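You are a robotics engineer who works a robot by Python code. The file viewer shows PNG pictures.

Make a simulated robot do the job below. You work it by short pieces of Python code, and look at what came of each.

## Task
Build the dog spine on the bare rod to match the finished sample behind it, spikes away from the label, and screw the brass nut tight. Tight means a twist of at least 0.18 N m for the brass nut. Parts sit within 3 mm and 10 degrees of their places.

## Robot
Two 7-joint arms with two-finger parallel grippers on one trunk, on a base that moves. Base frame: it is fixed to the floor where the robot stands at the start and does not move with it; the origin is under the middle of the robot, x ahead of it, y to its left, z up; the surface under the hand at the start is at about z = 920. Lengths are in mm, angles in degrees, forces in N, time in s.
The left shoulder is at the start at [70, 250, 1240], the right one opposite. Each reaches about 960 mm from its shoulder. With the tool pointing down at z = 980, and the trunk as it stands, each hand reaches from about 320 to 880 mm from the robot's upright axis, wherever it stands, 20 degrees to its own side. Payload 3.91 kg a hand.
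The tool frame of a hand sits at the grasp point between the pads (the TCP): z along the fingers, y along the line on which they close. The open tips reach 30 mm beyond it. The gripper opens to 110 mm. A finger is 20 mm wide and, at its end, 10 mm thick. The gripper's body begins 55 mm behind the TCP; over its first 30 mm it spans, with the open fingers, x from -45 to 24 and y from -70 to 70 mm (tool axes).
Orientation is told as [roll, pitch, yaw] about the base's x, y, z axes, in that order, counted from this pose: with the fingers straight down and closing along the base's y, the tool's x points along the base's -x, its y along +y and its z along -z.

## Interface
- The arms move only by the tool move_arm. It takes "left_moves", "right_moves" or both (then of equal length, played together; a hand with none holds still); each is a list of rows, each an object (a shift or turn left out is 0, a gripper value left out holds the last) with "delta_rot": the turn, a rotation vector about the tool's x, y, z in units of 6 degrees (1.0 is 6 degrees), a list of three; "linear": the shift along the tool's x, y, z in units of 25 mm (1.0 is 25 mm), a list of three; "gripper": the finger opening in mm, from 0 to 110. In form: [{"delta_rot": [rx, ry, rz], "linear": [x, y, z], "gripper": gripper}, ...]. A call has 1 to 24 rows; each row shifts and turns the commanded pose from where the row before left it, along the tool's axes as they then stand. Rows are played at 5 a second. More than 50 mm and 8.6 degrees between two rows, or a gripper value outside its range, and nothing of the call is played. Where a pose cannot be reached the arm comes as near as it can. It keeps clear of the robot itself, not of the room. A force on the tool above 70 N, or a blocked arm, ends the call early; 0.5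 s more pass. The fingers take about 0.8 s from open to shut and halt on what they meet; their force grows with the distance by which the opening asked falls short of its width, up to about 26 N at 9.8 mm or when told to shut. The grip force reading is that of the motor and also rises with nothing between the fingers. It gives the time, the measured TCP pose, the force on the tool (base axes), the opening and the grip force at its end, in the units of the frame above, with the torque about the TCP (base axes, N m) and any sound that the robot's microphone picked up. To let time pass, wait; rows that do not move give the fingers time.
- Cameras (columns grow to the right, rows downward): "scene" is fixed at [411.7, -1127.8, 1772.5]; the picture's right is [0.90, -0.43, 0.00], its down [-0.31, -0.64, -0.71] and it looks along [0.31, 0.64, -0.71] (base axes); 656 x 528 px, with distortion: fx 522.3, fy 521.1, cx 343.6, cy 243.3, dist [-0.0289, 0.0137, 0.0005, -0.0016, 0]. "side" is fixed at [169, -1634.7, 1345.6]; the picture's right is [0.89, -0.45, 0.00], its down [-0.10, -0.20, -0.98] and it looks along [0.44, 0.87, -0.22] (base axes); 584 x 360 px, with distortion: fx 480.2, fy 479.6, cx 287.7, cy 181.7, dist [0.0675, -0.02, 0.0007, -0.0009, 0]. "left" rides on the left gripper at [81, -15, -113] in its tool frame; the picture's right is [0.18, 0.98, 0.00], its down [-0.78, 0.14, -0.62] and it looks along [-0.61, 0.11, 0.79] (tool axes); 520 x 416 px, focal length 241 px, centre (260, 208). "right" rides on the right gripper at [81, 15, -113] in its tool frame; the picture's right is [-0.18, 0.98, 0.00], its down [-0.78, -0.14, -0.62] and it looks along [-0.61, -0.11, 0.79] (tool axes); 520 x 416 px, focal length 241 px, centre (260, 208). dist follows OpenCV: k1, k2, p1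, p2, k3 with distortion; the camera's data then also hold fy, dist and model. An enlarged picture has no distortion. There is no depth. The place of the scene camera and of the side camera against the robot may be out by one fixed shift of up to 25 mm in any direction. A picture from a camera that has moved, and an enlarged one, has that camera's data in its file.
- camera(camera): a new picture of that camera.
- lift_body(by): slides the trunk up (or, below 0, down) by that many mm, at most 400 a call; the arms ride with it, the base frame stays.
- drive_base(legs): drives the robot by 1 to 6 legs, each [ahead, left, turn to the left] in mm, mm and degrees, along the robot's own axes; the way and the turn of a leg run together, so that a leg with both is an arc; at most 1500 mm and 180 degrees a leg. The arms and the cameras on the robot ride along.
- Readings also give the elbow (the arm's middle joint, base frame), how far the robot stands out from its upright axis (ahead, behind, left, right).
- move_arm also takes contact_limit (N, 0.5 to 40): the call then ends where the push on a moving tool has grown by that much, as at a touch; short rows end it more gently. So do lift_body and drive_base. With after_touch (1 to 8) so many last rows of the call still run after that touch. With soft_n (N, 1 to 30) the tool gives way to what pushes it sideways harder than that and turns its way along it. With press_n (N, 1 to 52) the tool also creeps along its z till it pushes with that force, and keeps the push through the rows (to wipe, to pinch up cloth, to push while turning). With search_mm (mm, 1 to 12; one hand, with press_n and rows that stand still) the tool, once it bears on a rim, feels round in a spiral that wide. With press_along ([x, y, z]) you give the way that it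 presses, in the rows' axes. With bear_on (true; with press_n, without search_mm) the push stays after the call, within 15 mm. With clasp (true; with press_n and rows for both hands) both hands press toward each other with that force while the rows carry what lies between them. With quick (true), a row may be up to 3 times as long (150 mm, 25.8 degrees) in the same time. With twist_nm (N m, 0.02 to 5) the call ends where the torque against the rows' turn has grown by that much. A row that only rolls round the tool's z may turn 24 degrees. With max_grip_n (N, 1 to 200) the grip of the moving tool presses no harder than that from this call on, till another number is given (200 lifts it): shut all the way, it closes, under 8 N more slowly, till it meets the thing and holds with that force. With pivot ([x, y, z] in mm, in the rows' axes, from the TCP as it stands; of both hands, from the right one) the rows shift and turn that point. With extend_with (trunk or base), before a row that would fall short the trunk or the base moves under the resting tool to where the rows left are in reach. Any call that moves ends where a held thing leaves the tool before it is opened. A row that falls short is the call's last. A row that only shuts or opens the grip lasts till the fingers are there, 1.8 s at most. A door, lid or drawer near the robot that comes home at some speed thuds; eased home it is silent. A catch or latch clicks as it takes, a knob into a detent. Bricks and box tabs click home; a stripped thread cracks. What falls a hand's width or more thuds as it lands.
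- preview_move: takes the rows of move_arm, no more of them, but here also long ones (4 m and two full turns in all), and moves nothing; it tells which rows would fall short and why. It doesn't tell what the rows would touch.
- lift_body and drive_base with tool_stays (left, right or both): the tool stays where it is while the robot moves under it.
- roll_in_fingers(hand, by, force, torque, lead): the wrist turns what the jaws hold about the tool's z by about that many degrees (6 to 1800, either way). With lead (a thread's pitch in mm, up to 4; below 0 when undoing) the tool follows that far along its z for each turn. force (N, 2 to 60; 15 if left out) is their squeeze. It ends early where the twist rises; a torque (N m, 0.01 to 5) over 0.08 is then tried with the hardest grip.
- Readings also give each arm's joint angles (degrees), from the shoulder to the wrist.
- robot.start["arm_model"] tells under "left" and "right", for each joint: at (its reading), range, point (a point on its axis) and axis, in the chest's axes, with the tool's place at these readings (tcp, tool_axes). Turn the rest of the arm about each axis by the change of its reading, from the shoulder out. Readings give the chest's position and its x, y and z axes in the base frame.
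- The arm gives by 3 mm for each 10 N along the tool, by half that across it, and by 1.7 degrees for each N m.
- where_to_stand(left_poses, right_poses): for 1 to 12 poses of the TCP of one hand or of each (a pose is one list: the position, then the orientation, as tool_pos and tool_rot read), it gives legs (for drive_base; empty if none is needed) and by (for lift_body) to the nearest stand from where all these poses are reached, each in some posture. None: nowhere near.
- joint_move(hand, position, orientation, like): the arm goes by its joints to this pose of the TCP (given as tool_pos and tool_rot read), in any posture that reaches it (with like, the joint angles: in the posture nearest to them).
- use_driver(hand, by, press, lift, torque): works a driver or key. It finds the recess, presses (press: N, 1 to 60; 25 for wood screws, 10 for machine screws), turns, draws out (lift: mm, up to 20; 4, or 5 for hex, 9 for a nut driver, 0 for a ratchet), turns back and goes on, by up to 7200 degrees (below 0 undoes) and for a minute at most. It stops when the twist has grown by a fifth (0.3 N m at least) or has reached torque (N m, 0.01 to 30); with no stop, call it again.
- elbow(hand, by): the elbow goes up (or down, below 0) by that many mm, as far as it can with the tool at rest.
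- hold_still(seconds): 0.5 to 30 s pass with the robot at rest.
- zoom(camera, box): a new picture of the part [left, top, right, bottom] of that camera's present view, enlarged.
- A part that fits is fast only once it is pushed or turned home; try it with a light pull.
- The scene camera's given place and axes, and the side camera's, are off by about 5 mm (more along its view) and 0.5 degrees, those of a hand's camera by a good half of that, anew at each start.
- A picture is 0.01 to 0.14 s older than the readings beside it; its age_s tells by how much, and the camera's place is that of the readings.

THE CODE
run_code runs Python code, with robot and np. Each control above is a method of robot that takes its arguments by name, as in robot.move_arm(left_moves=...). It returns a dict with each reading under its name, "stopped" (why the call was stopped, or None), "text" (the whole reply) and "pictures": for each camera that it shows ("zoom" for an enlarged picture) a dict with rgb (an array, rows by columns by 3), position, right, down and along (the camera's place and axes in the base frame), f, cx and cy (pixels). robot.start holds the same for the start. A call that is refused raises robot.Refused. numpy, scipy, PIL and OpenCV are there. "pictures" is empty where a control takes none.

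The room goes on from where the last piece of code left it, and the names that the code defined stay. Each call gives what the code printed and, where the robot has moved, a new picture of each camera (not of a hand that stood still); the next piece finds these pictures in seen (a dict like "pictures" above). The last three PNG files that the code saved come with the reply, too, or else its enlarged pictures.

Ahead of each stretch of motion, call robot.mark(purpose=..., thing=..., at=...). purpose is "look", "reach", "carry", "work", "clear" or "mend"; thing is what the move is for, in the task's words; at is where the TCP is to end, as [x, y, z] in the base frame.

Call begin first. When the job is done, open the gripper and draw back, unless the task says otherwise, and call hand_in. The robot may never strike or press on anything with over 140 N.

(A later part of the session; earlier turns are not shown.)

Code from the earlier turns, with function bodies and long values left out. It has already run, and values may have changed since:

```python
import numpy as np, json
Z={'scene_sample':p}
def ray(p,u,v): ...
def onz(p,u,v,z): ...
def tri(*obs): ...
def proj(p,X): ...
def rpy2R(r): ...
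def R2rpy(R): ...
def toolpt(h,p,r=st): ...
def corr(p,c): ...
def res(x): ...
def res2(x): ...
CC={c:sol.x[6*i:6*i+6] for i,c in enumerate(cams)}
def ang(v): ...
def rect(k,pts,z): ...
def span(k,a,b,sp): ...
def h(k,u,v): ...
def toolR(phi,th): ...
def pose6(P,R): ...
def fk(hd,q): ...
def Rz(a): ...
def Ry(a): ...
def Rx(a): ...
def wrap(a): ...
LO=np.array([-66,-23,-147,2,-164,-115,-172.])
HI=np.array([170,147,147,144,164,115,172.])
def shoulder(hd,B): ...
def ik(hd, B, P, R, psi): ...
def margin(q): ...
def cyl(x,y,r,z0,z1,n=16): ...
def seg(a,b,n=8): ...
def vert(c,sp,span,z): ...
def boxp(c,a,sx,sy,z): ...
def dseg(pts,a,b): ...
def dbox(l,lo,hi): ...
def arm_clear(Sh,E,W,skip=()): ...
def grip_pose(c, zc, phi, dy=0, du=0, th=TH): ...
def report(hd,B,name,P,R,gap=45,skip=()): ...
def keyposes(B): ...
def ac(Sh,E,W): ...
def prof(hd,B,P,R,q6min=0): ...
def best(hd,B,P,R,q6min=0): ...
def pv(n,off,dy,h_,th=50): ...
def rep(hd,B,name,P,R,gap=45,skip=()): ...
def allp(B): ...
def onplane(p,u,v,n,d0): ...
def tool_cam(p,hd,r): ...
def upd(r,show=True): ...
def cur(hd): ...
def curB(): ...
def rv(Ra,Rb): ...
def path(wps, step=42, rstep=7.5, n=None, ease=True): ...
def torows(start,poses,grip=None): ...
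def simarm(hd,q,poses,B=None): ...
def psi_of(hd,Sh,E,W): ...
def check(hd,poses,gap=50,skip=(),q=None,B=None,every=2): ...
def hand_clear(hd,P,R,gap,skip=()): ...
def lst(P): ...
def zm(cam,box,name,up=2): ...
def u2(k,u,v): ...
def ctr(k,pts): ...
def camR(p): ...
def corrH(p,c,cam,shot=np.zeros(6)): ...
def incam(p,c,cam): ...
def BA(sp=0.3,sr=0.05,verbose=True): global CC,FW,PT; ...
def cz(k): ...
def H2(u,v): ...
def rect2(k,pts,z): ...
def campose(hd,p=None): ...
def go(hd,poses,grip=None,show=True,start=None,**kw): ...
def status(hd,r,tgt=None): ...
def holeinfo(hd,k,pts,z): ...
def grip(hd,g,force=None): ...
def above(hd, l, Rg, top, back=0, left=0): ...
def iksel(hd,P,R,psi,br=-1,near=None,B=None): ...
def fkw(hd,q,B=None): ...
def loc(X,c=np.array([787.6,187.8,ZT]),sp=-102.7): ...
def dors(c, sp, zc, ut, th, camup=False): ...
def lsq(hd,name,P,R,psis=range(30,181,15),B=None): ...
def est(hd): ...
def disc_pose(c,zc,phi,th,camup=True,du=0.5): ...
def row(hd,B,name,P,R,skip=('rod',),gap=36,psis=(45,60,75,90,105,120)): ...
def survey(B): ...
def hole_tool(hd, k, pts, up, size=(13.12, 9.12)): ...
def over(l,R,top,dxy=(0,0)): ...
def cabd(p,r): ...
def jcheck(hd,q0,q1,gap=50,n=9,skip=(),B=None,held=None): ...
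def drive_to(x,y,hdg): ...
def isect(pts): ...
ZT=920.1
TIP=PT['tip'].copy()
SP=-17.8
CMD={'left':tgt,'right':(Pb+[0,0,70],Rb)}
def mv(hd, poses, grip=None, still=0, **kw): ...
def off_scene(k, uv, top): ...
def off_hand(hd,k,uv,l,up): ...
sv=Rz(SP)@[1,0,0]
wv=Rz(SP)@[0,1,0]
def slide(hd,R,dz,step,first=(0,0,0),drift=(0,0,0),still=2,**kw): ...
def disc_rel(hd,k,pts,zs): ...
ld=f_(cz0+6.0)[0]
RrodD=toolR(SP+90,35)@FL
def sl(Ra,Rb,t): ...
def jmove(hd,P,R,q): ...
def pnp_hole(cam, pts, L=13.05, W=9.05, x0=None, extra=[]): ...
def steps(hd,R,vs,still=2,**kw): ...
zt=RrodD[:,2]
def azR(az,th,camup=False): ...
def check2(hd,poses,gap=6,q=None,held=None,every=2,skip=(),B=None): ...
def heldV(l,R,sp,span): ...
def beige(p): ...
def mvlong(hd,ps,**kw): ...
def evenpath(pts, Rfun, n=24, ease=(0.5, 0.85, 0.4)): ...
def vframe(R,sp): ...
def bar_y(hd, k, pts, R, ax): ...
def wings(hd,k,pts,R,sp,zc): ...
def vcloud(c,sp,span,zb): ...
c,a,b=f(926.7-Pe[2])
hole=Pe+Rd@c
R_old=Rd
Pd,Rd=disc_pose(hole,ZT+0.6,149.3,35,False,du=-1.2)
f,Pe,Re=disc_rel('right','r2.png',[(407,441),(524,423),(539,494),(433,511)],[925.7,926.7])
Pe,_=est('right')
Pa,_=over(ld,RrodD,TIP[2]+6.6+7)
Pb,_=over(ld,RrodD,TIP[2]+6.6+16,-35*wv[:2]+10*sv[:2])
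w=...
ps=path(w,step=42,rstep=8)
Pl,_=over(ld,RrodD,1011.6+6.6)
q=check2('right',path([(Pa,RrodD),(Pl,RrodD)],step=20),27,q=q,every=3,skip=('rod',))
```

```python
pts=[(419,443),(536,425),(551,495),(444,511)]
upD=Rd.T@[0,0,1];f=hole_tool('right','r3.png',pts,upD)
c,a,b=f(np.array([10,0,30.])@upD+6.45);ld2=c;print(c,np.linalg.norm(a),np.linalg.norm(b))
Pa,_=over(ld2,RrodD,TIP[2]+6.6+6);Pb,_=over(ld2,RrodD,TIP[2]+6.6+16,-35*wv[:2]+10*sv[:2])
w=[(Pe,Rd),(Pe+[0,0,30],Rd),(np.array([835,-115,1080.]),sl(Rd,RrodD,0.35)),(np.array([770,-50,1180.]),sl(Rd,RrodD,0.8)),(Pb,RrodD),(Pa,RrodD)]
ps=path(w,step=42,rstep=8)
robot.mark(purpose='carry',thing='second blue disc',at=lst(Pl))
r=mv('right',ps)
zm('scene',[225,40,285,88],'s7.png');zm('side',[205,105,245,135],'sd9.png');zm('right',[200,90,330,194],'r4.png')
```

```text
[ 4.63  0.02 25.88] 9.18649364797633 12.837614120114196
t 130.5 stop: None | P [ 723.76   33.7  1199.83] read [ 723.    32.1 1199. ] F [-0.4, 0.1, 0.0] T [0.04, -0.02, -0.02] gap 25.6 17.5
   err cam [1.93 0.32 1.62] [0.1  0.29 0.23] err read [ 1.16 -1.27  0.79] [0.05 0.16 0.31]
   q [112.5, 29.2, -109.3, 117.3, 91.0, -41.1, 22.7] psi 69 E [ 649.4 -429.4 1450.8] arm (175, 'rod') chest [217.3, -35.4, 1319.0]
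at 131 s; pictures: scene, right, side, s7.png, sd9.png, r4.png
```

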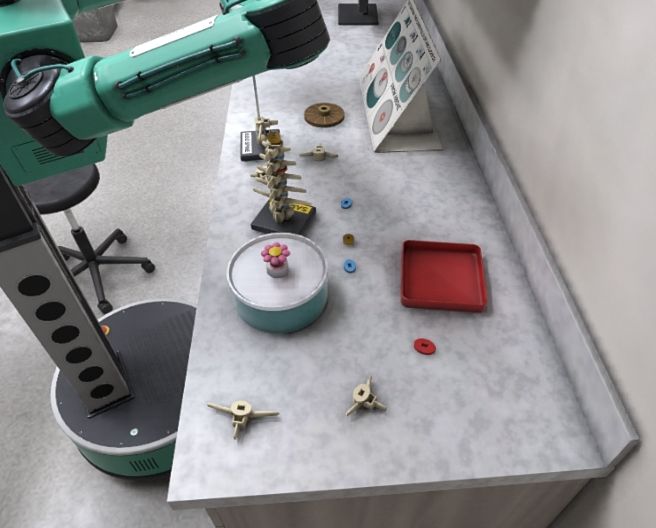

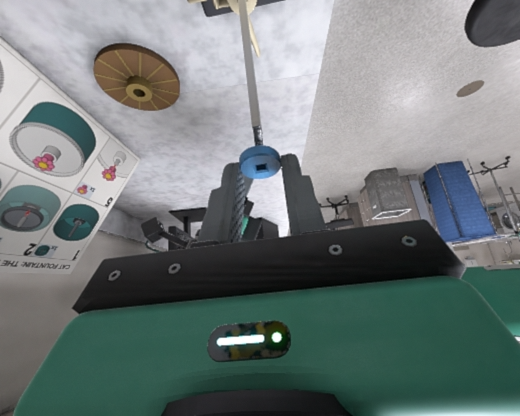

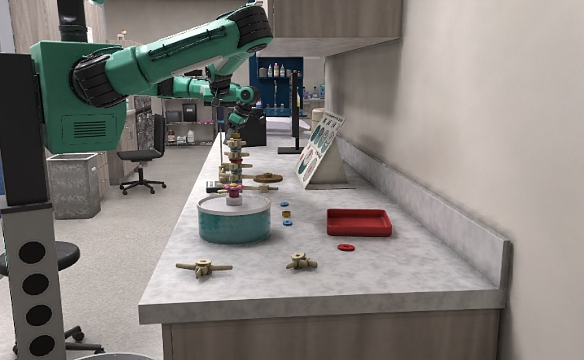

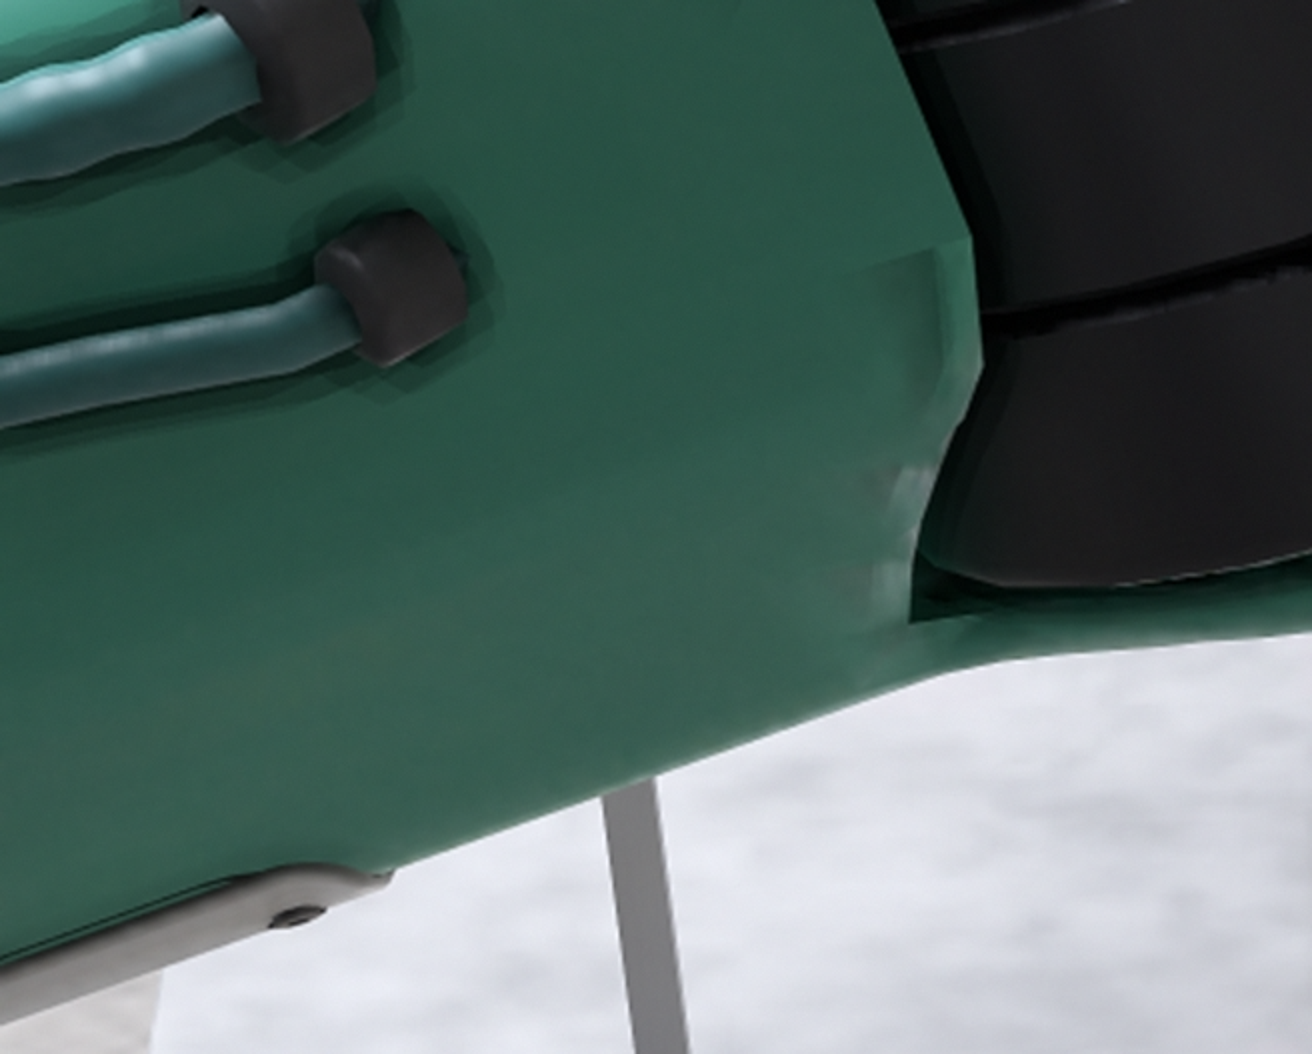

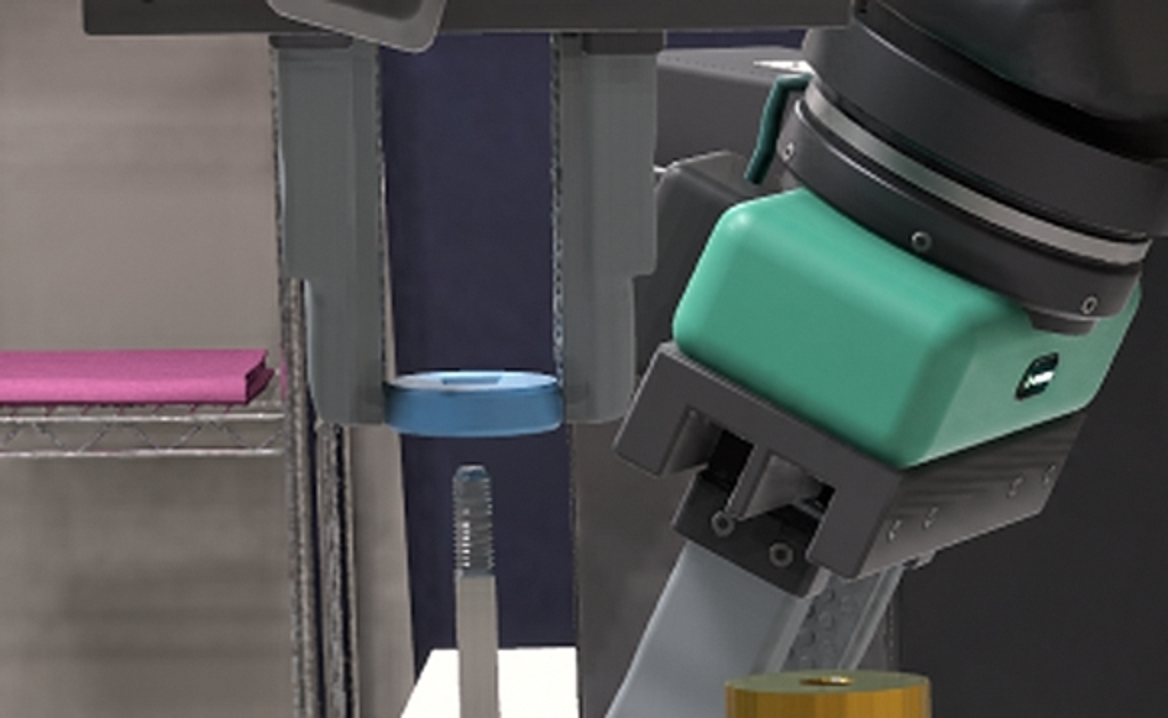

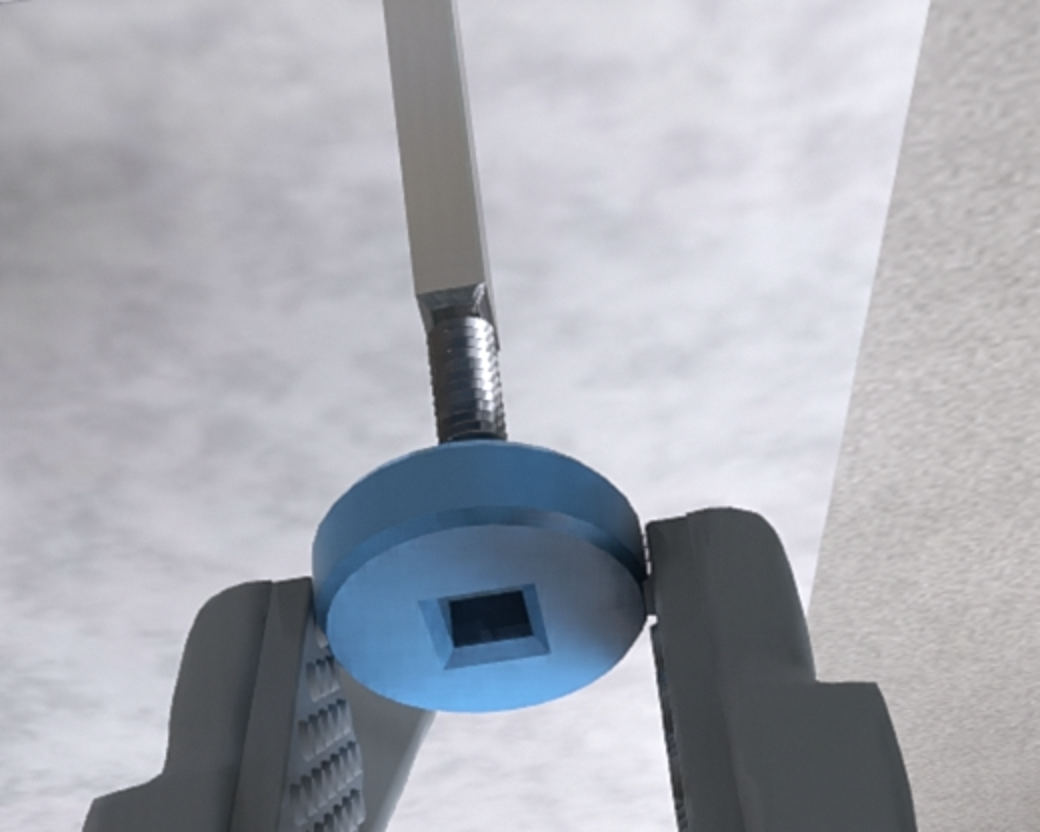

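```python
def dframe(R): return Rz(-SP)@R
def disc_off(k,hole_pts,sh_uv,dz_top,R=None,htop=6.45,hd='right'):
    # hole minus rod in (sv,wv); dz_top = disc top above the tip (side camera)
    R=RrodD if R is None else R;M=dframe(R);up=M.T@[0,0,1];c='L' if hd=='left' else 'R';cam=incam(Z[k],CC[c],c)
    zt=np.array([10,0,30.])@up+htop
    Hh=np.array([M@onplane(cam,*H2(u,v),up,zt) for u,v in hole_pts]);hc=Hh.mean(0)
    S=np.array([M@onplane(cam,*H2(u,v),up,zt-dz_top-16.1) for u,v in sh_uv])
    print('hole',hc,'size',np.linalg.norm(Hh[1]-Hh[0]).round(2),np.linalg.norm(Hh[2]-Hh[1]).round(2),'yaw',ang(Hh[1]-Hh[0]).round(1),ang(Hh[2]-Hh[1]).round(1),'shoulder',S.mean(0),'width',np.linalg.norm(S[0]-S[1]).round(2))
    o=hc-S.mean(0)-[0,5,0];print('hole-rod (sv,wv)',o[:2]);return o[:2]
o=disc_off('r4.png',[(418,602),(536,584),(551,654),(443,670)],[(416,294),(485,283)],13.1)
Pe,Re=est('right');print(Rz(-SP)@(Pe+RrodD@ld2-TIP))
```

```text
hole [ -0.    10.86 -23.86] size 9.31 12.82 yaw 179.3 89.1 shoulder [ -0.5    6.5  -53.06] width 5.82
hole-rod (sv,wv) [ 0.5  -0.64]
[ 1.7   0.34 13.72]
at 131 s; pictures: none, as the robot has not moved
```

```python
d=-0.8*sv+0.5*wv
vs=[d*0.6+[0,0,-1.8],d*0.4+[0,0,-1.8]]+[[0,0,-x] for x in (1.3,1.2,1.2,1.5,2,2,2)]
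r=steps('right',RrodD,vs,still=1,soft_n=1,contact_limit=3)
zm('side',[205,105,245,135],'sd9.png');zm('right',[217,115,304,185],'r4.png')
```

```text
t 132.7 stop: None | P [ 722.72   34.12 1183.82] read [ 721.9   33.2 1183.2] F [-0.3, -0.6, -0.3] T [-0.03, -0.01, 0.0] gap 25.6 18.0
   q [111.2, 29.0, -110.1, 117.6, 88.4, -40.3, 24.0] psi 69 E [ 654.3 -425.4 1443.7] arm (162, 'rod') chest [217.8, -35.0, 1319.0]
at 133 s; pictures: scene, right, side, sd9.png, r4.png
```

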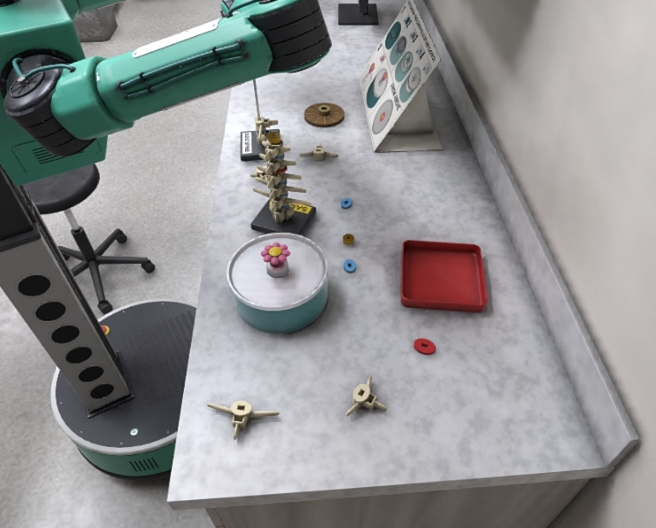

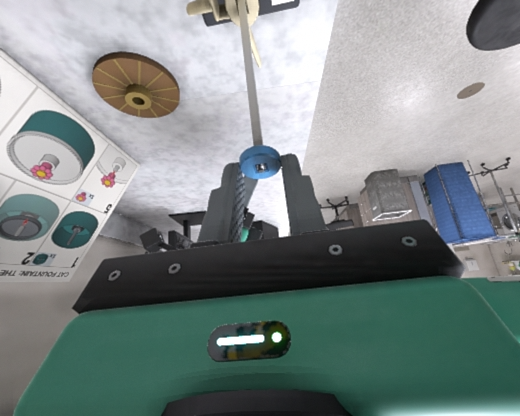

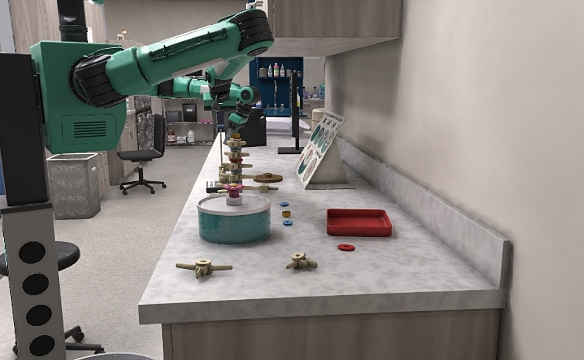

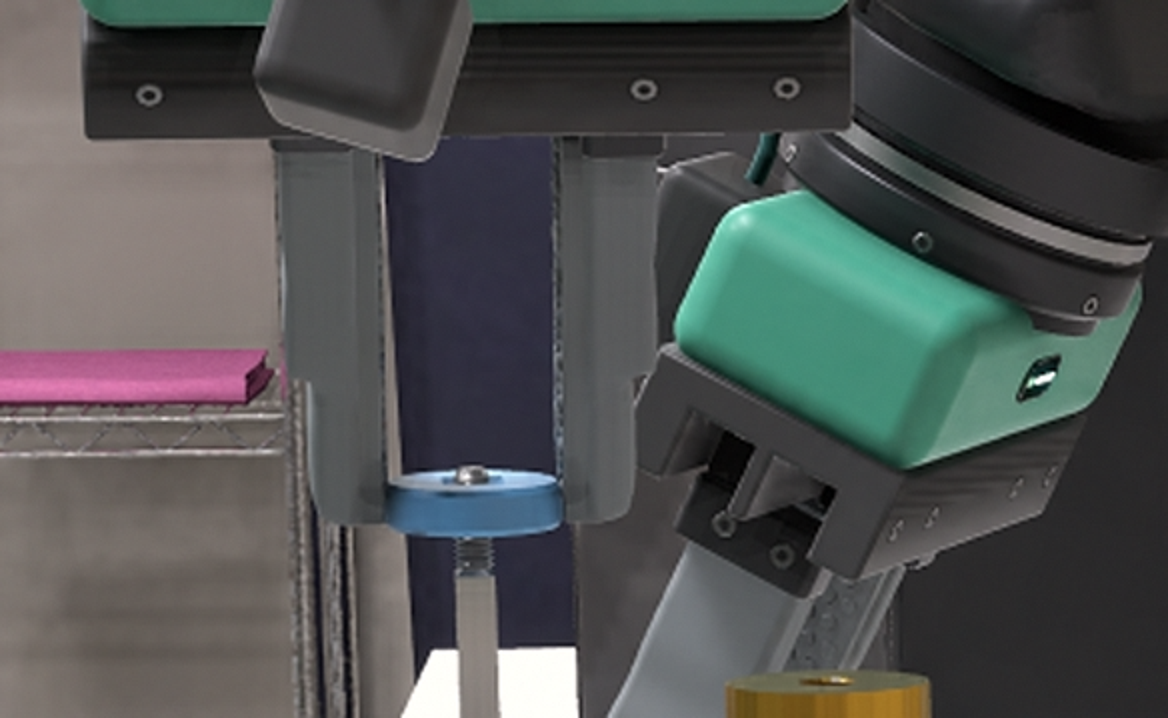

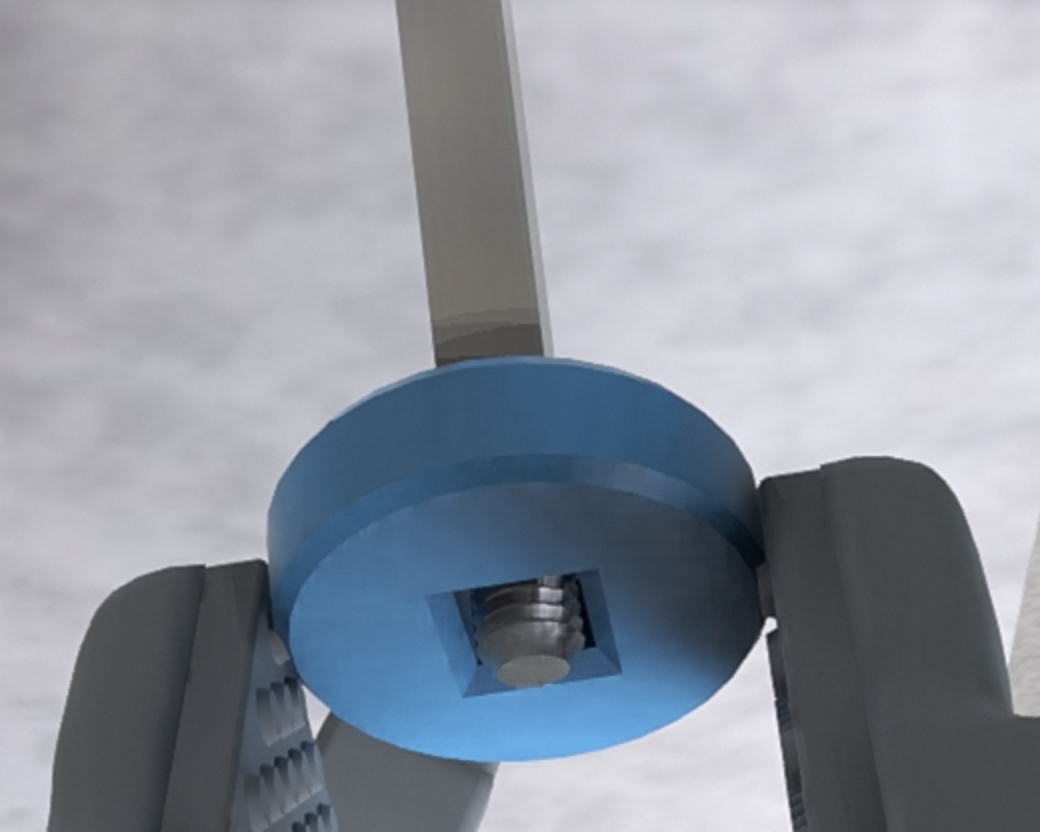

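```python
def disc_tip(k,hole_pts,tip_uv,tip_above,R=None,htop=6.45,hd='right'):
    R=RrodD if R is None else R;M=dframe(R);up=M.T@[0,0,1];c='L' if hd=='left' else 'R';cam=incam(Z[k],CC[c],c)
    zt=np.array([10,0,30.])@up+htop
    hc=np.mean([M@onplane(cam,*H2(u,v),up,zt) for u,v in hole_pts],0);T=M@onplane(cam,*H2(*tip_uv),up,zt+tip_above)
    print('hole',hc,'tip',T,'hole-rod',(hc-T)[:2]);return (hc-T)[:2]
for t in (1.8,2.1,2.4): disc_tip('r4.png',[(425,596),(598,569),(622,674),(463,698)],(534,669),t)
```

```text
hole [ -0.16  10.84 -23.86] tip [ -0.29  11.24 -22.06] hole-rod [ 0.13 -0.4 ]
hole [ -0.16  10.84 -23.86] tip [ -0.34  10.61 -21.76] hole-rod [0.18 0.22]
hole [ -0.16  10.84 -23.86] tip [ -0.4    9.99 -21.46] hole-rod [0.23 0.85]
at 133 s; pictures: none, as the robot has not moved
```

```python
vs=[-0.2*sv+[0,0,-2]]+[[0,0,-x] for x in (2,1.3,1,1,1,1,1,1.5,2,2.5,3)]
r=steps('right',RrodD,vs,still=1,soft_n=1,contact_limit=3)
zm('side',[205,105,245,135],'sd9.png');zm('right',[217,115,304,185],'r4.png')
```

```text
t 135.5 stop: None | P [ 722.63   34.3  1164.44] read [ 722.4   34.8 1164.6] F [0.7, 1.3, -0.6] T [0.01, -0.01, -0.01] gap 25.6 17.9
   q [109.4, 28.6, -111.1, 117.6, 85.1, -39.3, 25.5] psi 69 E [ 659.8 -423.  1431.6] arm (146, 'rod') chest [217.8, -34.9, 1319.0]
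at 136 s; pictures: scene, right, side, sd9.png, r4.png
```

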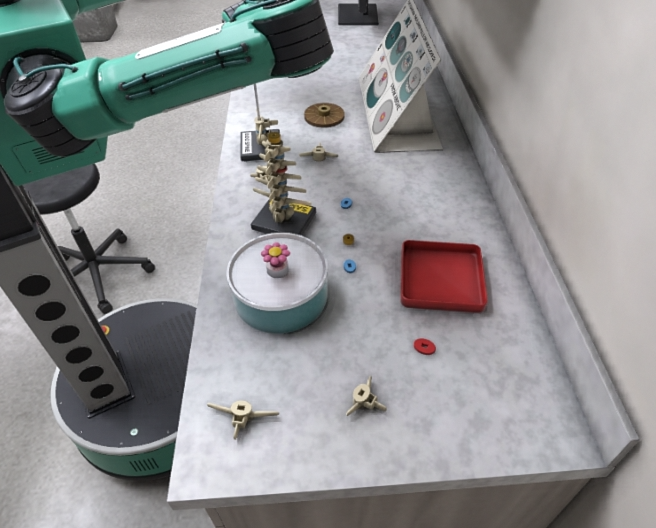

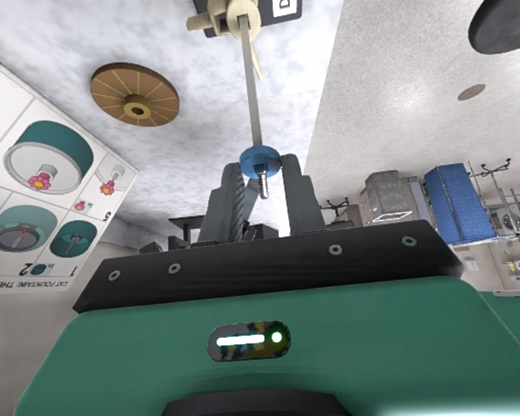

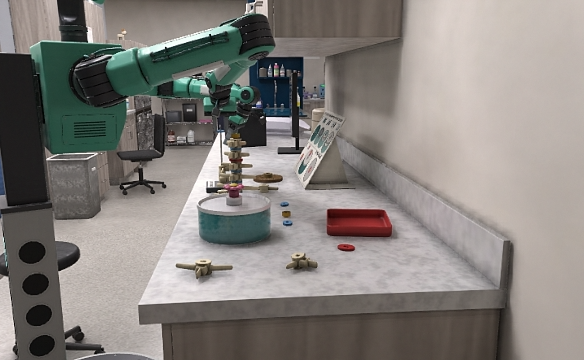

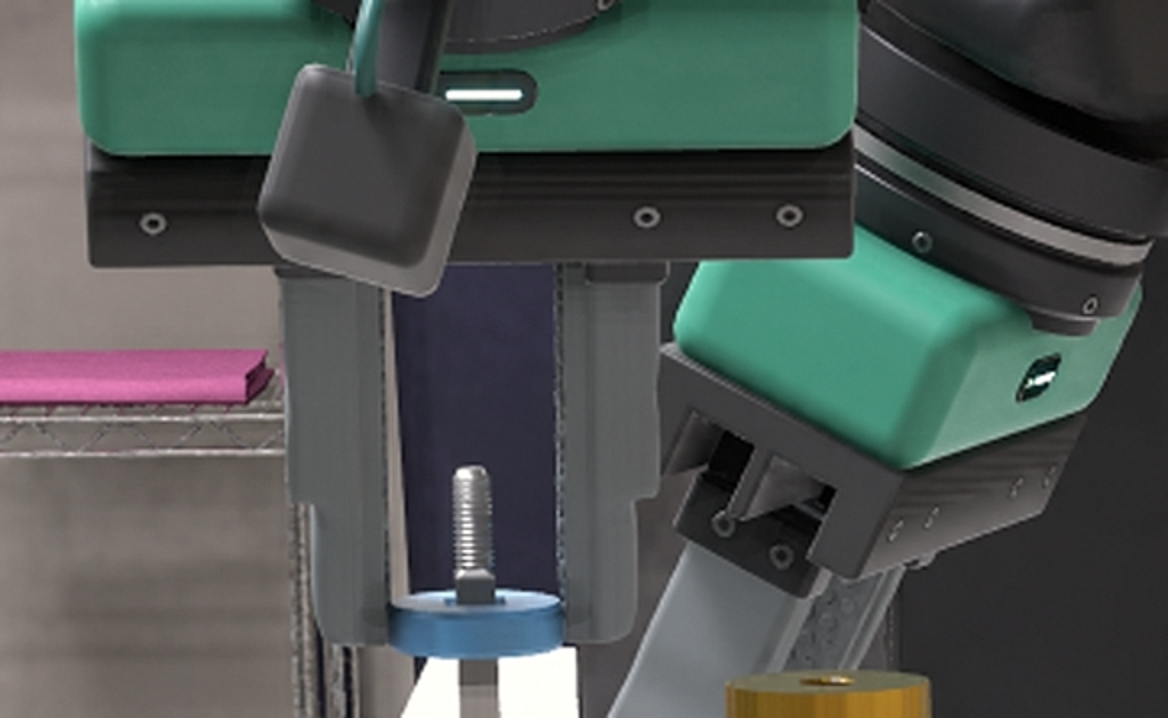

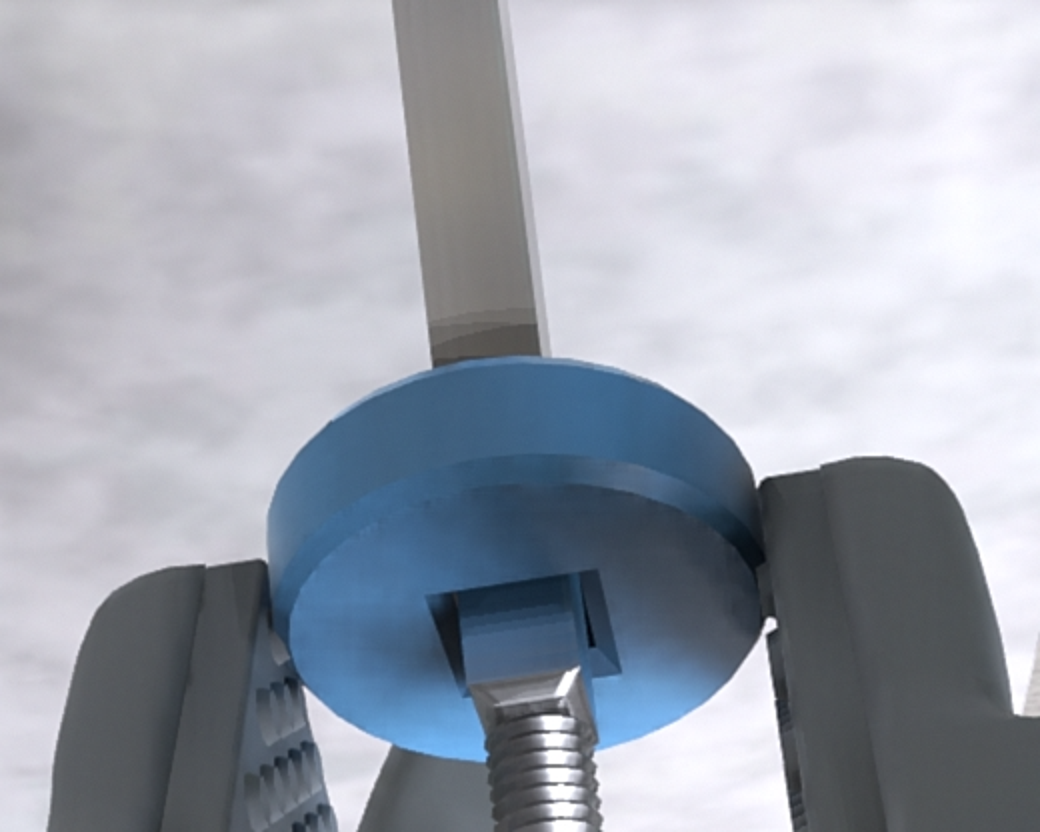

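```python
dz=[8]*14+[4,2.5,1.5,1,1,1,1,1,1]
r=steps('right',RrodD,[np.array([0.15,0.3,0])*x/125+[0,0,-x] for x in dz],still=0,soft_n=1,contact_limit=3.5)
zm('side',[205,150,245,180],'sd9.png');zm('right',[200,100,330,204],'r4.png')
```

```text
t 141.9 stop: stopped in row 21 (right hand): the force on the tool changed by as much as was asked; the commanded pose now lies on the row's line, as far along as the tool got | P [ 722.87   33.72 1042.93] read [ 721.5   33.6 1042.2] F [-0.2, -0.5, -0.4] T [0.04, -0.04, -0.02] gap 25.6 18.0
   q [95.3, 27.0, -115.2, 114.6, 64.7, -35.5, 33.1] psi 72 E [ 680.2 -411.7 1345.1] arm (52, 'sample') chest [218.5, -34.6, 1320.0]
    stopped in row 21 (right hand): the force on the tool changed by as much as was asked; the commanded pose now lies on the row's line, as far along as the tool got
at 142 s; pictures: scene, right, side, sd9.png, r4.png
```

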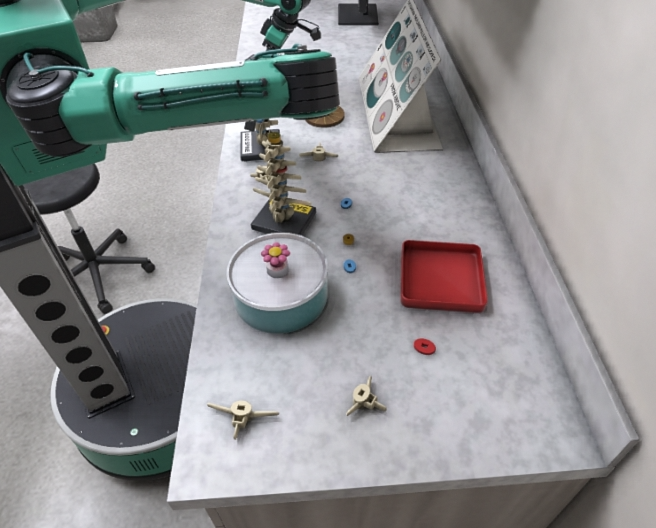

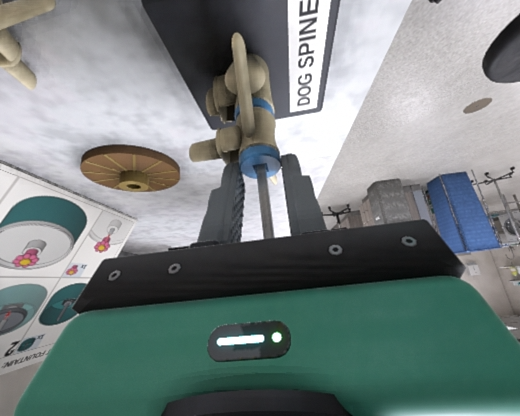

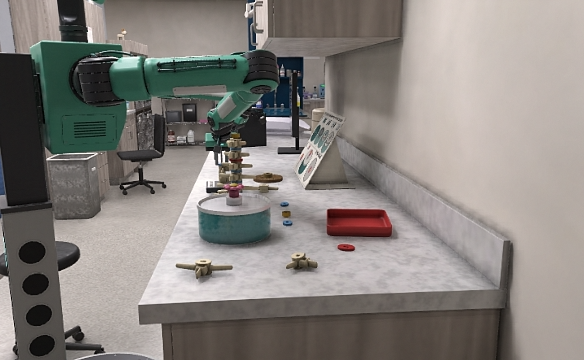

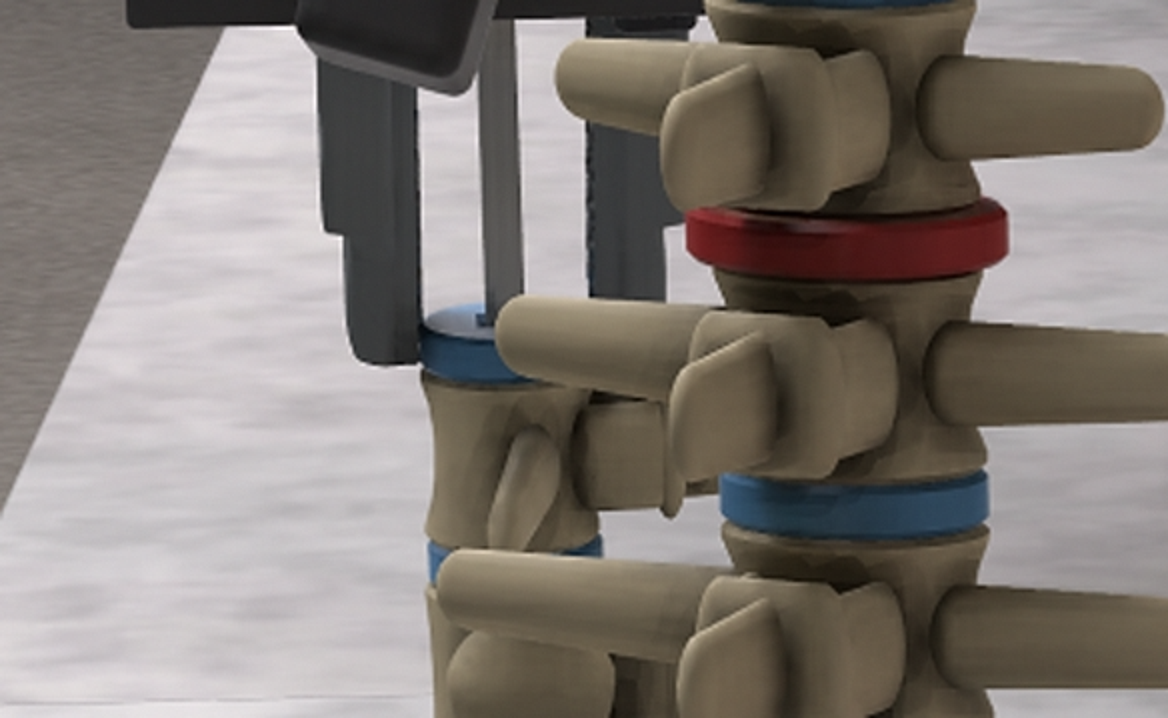

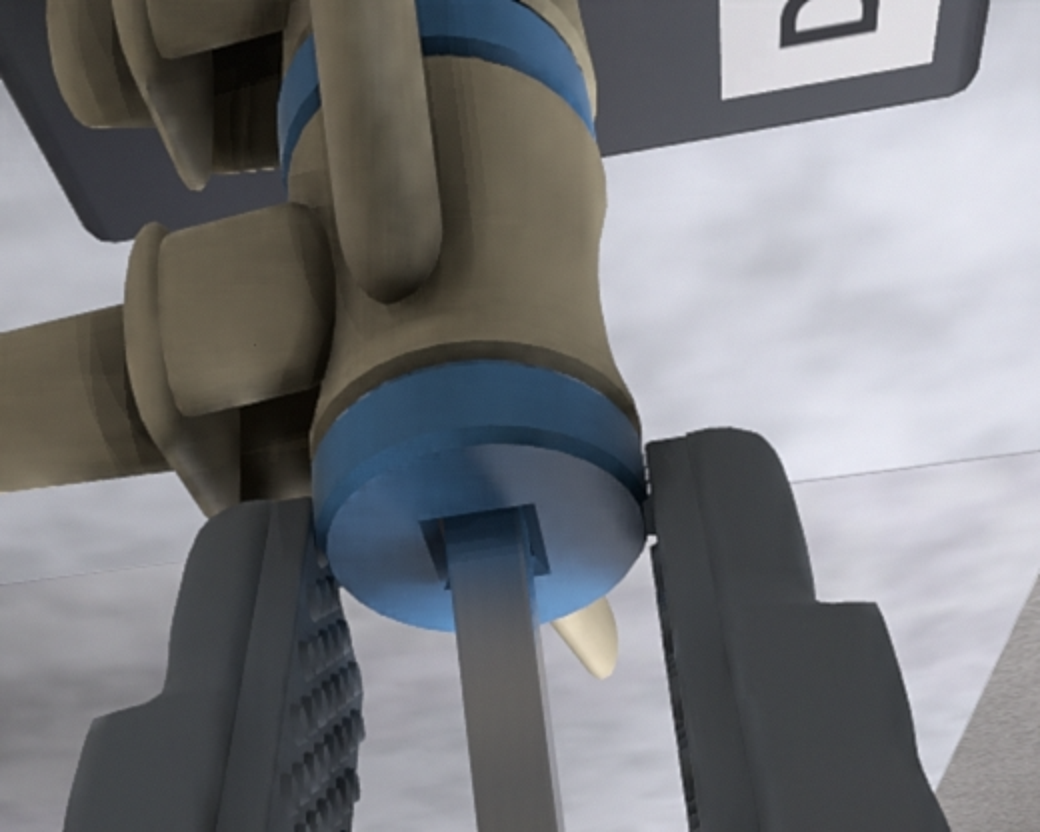

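```python
Pe,_=est('right');CMD['right']=(Pe,RrodD)
c2=rect2('s2.png',[(555,337),(666,350),(644,421),(535,410)],946.7)
wa=onz(cz('s2.png'),*H2(101,340),933.6);wb=onz(cz('s2.png'),*H2(1157,465),933.6);print(ang(wb-wa),np.linalg.norm(wb-wa))
Pg,Rg=dors(c2,-122.3,ZT+5,37.8,18,False);print(Pg)
lsq('right','v126',Pg,Rg,psis=(45,60,75,90,105))
w=[(Pe,RrodD),(Pe-zt*40+[0,0,10],RrodD),(np.array([700,-45,1165.]),RrodD),(np.array([660,-150,1225.]),sl(RrodD,Rg,0.25)),(np.array([580,-340,1215.]),sl(RrodD,Rg,0.5)),(np.array([450,-620,1100.]),sl(RrodD,Rg,0.9)),(Pg-Rg[:,2]*50,Rg)]
ps=path(w,step=46);print(len(ps))
q=check2('right',ps,38,every=2)
```

```text
s2.png c [ 432.1  -685.59  946.7 ] a 12.92 -32.1 b 8.95 -123.2
-32.67520101128072 126.002155235682
[ 406.95 -725.38  953.63]
v126 [ 407. -725.  954.] (15, 'v126')
   45 ([63, 122, -113, 98, 128, -44, -104], (153, 'v126'), 666) ([63, 122, -113, 98, -52, 44, 76], (153, 'v126'), 666)
   60 ([80, 127, -117, 98, 114, -54, -96], (153, 'v126'), 684) ([80, 127, -117, 98, -66, 54, 84], (153, 'v126'), 684)
   75 ([95, 132, -119, 98, 102, -65, -92], (153, 'v126'), 684) ([95, 132, -119, 98, -78, 65, 88], (153, 'v126'), 684)
   90 ([109, 137, -118, 98, 92, -77, -91], (153, 'v126'), 684) ([109, 137, -118, 98, -88, 77, 89], (153, 'v126'), 684)
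   105 ([122, 142, -116, 98, 83, -89, -91], (153, 'v126'), 684) ([122, 142, -116, 98, -97, 89, 89], (153, 'v126'), 684)
23
0 [ 719.   23. 1065.] hand (19, 'rod') arm (65, 'sample') cab 140 F psi 72 [  98   29 -115  117   67  -36   32] err 0.0 
2 [ 706.  -23. 1141.] hand (48, 'rod') arm (112, 'sample') cab 121 F psi 71 [ 107   38 -114  124   80  -38   24] err 0.0 
4 [ 685.  -87. 1200.] hand (82, 'sample') arm (152, 'sample') cab 122 W psi 74 [ 116   49 -113  131   93  -45   15] err 0.0 
6 [ 654. -166. 1225.] hand (84, 'sample') arm (176, 'sample') cab 127 W psi 80 [ 122   63 -113  137  101  -54    9] err 0.0 
8 [ 619. -249. 1222.] hand (26, 'sample') arm (192, 'sample') cab 175 W psi 90 [ 126   80 -114  142  104  -65   -1] err 0.0 
10 [ 584. -331. 1216.] hand (58, 'sample') arm (228, 'sample') cab 242 W psi 103 [ 130   99 -113  143  107  -79  -14] err 0.0 
12 [ 547. -412. 1201.] hand (112, 'flower') arm (249, 'flower') cab 317 W psi 113 [ 130  116 -107  141  107  -93  -27] err 0.0 
14 [ 511. -489. 1171.] hand (83, 'flower') arm (249, 'flower') cab 394 W psi 117 [ 127  128 -104  136  103 -101  -42] err 0.0 
16 [ 476. -563. 1133.] hand (95, 'flower') arm (253, 'flower') cab 473 W psi 118 [ 125  137 -103  128   97 -105  -57] err 0.0 
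18 [ 443. -635. 1091.] hand (108, 'flower') arm (253, 'v126') cab 553 W psi 116 [ 123  141 -103  118   91 -104  -71] err 0.0 
20 [ 414. -701. 1037.] hand (63, 'v126') arm (226, 'v126') cab 633 W psi 113 [ 123  143 -106  106   85 -101  -84] err 0.0 
22 [ 399. -738. 1001.] hand (40, 'v126') arm (201, 'v126') cab 680 W psi 112 [ 124  142 -109   98   83  -98  -91] err 0.0
at 142 s; pictures: none, as the robot has not moved
```

```python
print(LO,HI)
w=[(Pe,RrodD),(Pe-zt*40+[0,0,10],RrodD),(np.array([718,-45,1160.]),RrodD),(np.array([730,-160,1212.]),sl(RrodD,Rg,0.25)),(np.array([700,-380,1205.]),sl(RrodD,Rg,0.5)),(np.array([520,-640,1110.]),sl(RrodD,Rg,0.9)),(Pg-Rg[:,2]*50,Rg)]
ps=path(w,step=46);print(len(ps))
q=check2('right',ps,38,every=2)
```

```text
[ -66.  -23. -147.    2. -164. -115. -172.] [170. 147. 147. 144. 164. 115. 172.]
24
0 [ 717.   23. 1064.] hand (18, 'rod') arm (65, 'sample') cab 140 F psi 72 [  97   29 -115  117   67  -36   32] err 0.0 
2 [ 717.  -25. 1140.] hand (43, 'rod') arm (111, 'sample') cab 118 F psi 71 [ 107   38 -114  123   82  -38   21] err 0.0 
4 [ 724.  -96. 1193.] hand (67, 'sample') arm (144, 'sample') cab 93 W psi 74 [ 114   49 -113  125   96  -45    8] err 0.0 
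6 [ 730. -182. 1212.] hand (88, 'sample') arm (161, 'sample') cab 66 W psi 79 [ 118   61 -113  125  104  -54   -3] err 0.0 
8 [ 721. -271. 1210.] hand (20, 'sample') arm (175, 'sample') cab 108 W psi 85 [ 120   74 -115  125  106  -62  -14] err 0.0 
10 [ 705. -359. 1206.] hand (53, 'sample') arm (213, 'sample') cab 180 W psi 92 [ 122   86 -115  123  108  -71  -25] err 0.0 
12 [ 676. -443. 1196.] hand (116, 'sample') arm (243, 'flower') cab 262 W psi 99 [ 124   98 -113  121  106  -81  -34] err 0.0 
14 [ 629. -517. 1173.] hand (83, 'flower') arm (239, 'flower') cab 345 W psi 105 [ 123  109 -110  119  103  -89  -43] err 0.0 
16 [ 575. -582. 1144.] hand (77, 'flower') arm (244, 'flower') cab 427 W psi 108 [ 121  120 -107  117   99  -94  -54] err 0.0 
18 [ 518. -642. 1109.] hand (97, 'flower') arm (260, 'flower') cab 510 W psi 109 [ 119  128 -106  113   95  -96  -65] err 0.0 
20 [ 462. -694. 1063.] hand (88, 'v126') arm (243, 'v126') cab 592 W psi 107 [ 117  135 -107  107   91  -95  -78] err 0.0 
22 [ 409. -732. 1011.] hand (45, 'v126') arm (210, 'v126') cab 666 W psi 104 [ 117  140 -109  100   88  -92  -89] err 0.0 
23 [ 399. -738. 1001.] hand (40, 'v126') arm (203, 'v126') cab 680 W psi 104 [ 117  140 -110   98   88  -92  -91] err 0.0
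at 142 s; pictures: none, as the robot has not moved
```

```python
w=[(Pe,RrodD),(Pe-zt*40+[0,0,10],RrodD),(np.array([720,-45,1160.]),RrodD),(np.array([748,-170,1215.]),sl(RrodD,Rg,0.25)),(np.array([725,-380,1212.]),sl(RrodD,Rg,0.5)),(np.array([530,-640,1110.]),sl(RrodD,Rg,0.9)),(Pg-Rg[:,2]*50,Rg)]
ps=path(w,step=48);print(len(ps))
q=check2('right',ps,32,every=2)
if len(ps)<=24:
    robot.mark(purpose='clear',thing='second blue disc',at=lst(ps[1][0]))
    r=grip('right',37)
    robot.mark(purpose='reach',thing='second-widest vertebra',at=lst(Pg))
    r=mv('right',ps,grip=[37]*4+[30]*(len(ps)-4))
    zm('right',[205,120,335,224],'r1.png')
    zm('side',[205,150,245,180],'sd9.png')
```

```text
23
0 [ 717.   23. 1066.] hand (15, 'rod') arm (66, 'sample') cab 140 F psi 72 [  98   29 -115  117   67  -36   32] err 0.0 
2 [ 718.  -30. 1146.] hand (47, 'rod') arm (114, 'sample') cab 118 F psi 71 [ 108   39 -114  123   83  -38   20] err 0.0 
4 [ 736. -107. 1198.] hand (70, 'sample') arm (148, 'sample') cab 78 W psi 75 [ 114   50 -113  123   99  -46    4] err 0.0 
6 [ 747. -199. 1215.] hand (84, 'sample') arm (167, 'sample') cab 54 W psi 80 [ 117   62 -113  122  106  -55   -8] err 0.0 
8 [ 739. -294. 1214.] hand (38, 'sample') arm (189, 'sample') cab 112 W psi 86 [ 120   75 -114  121  108  -64  -19] err 0.0 
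10 [ 723. -388. 1212.] hand (88, 'sample') arm (236, 'sample') cab 193 W psi 93 [ 122   86 -114  118  109  -73  -29] err 0.0 
12 [ 683. -473. 1195.] hand (115, 'flower') arm (247, 'flower') cab 281 W psi 100 [ 123   98 -112  117  106  -83  -38] err 0.0 
14 [ 627. -544. 1166.] hand (81, 'flower') arm (242, 'flower') cab 368 W psi 105 [ 122  111 -110  116  102  -90  -47] err 0.0 
16 [ 564. -608. 1131.] hand (90, 'flower') arm (248, 'flower') cab 455 W psi 108 [ 120  122 -107  115   98  -94  -58] err 0.0 
18 [ 501. -666. 1089.] hand (105, 'flower') arm (258, 'v126') cab 543 W psi 107 [ 118  130 -106  110   94  -95  -70] err 0.0 
20 [ 437. -714. 1036.] hand (62, 'v126') arm (227, 'v126') cab 629 W psi 105 [ 116  137 -108  103   90  -93  -83] err 0.0 
22 [ 399. -738. 1001.] hand (39, 'v126') arm (203, 'v126') cab 680 W psi 103 [ 116  140 -110   98   88  -91  -91] err 0.0 
t 143.0 stop: None | P [ 722.82   33.32 1042.47] read [ 721.5   33.1 1041.7] F [0.2, 0.3, 0.5] T [0.04, -0.01, 0.0] gap 36.7 0.1
   q [95.3, 27.0, -115.3, 114.6, 64.8, -35.5, 33.0] psi 72 E [ 680.2 -411.7 1345.1] arm (52, 'sample') chest [218.4, -34.7, 1320.1]
t 148.6 stop: None | P [ 402.52 -739.44 1002.67] read [ 402.9 -739.6 1001.7] F [0.0, 0.3, 0.8] T [0.0, 0.0, 0.02] gap 29.5 0.0
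   err cam [ 3.83 -1.    1.49] [0.44 0.29 0.57] err read [ 4.21 -1.16  0.52] [0.34 0.35 0.45]
   q [115.1, 139.3, -110.2, 98.7, 89.1, -90.2, -90.6] psi 102 E [  66.6 -574.8 1190.6] arm (204, 'v126') chest [215.2, -37.9, 1321.3]
at 149 s; pictures: scene, right, side, r1.png, sd9.png
```

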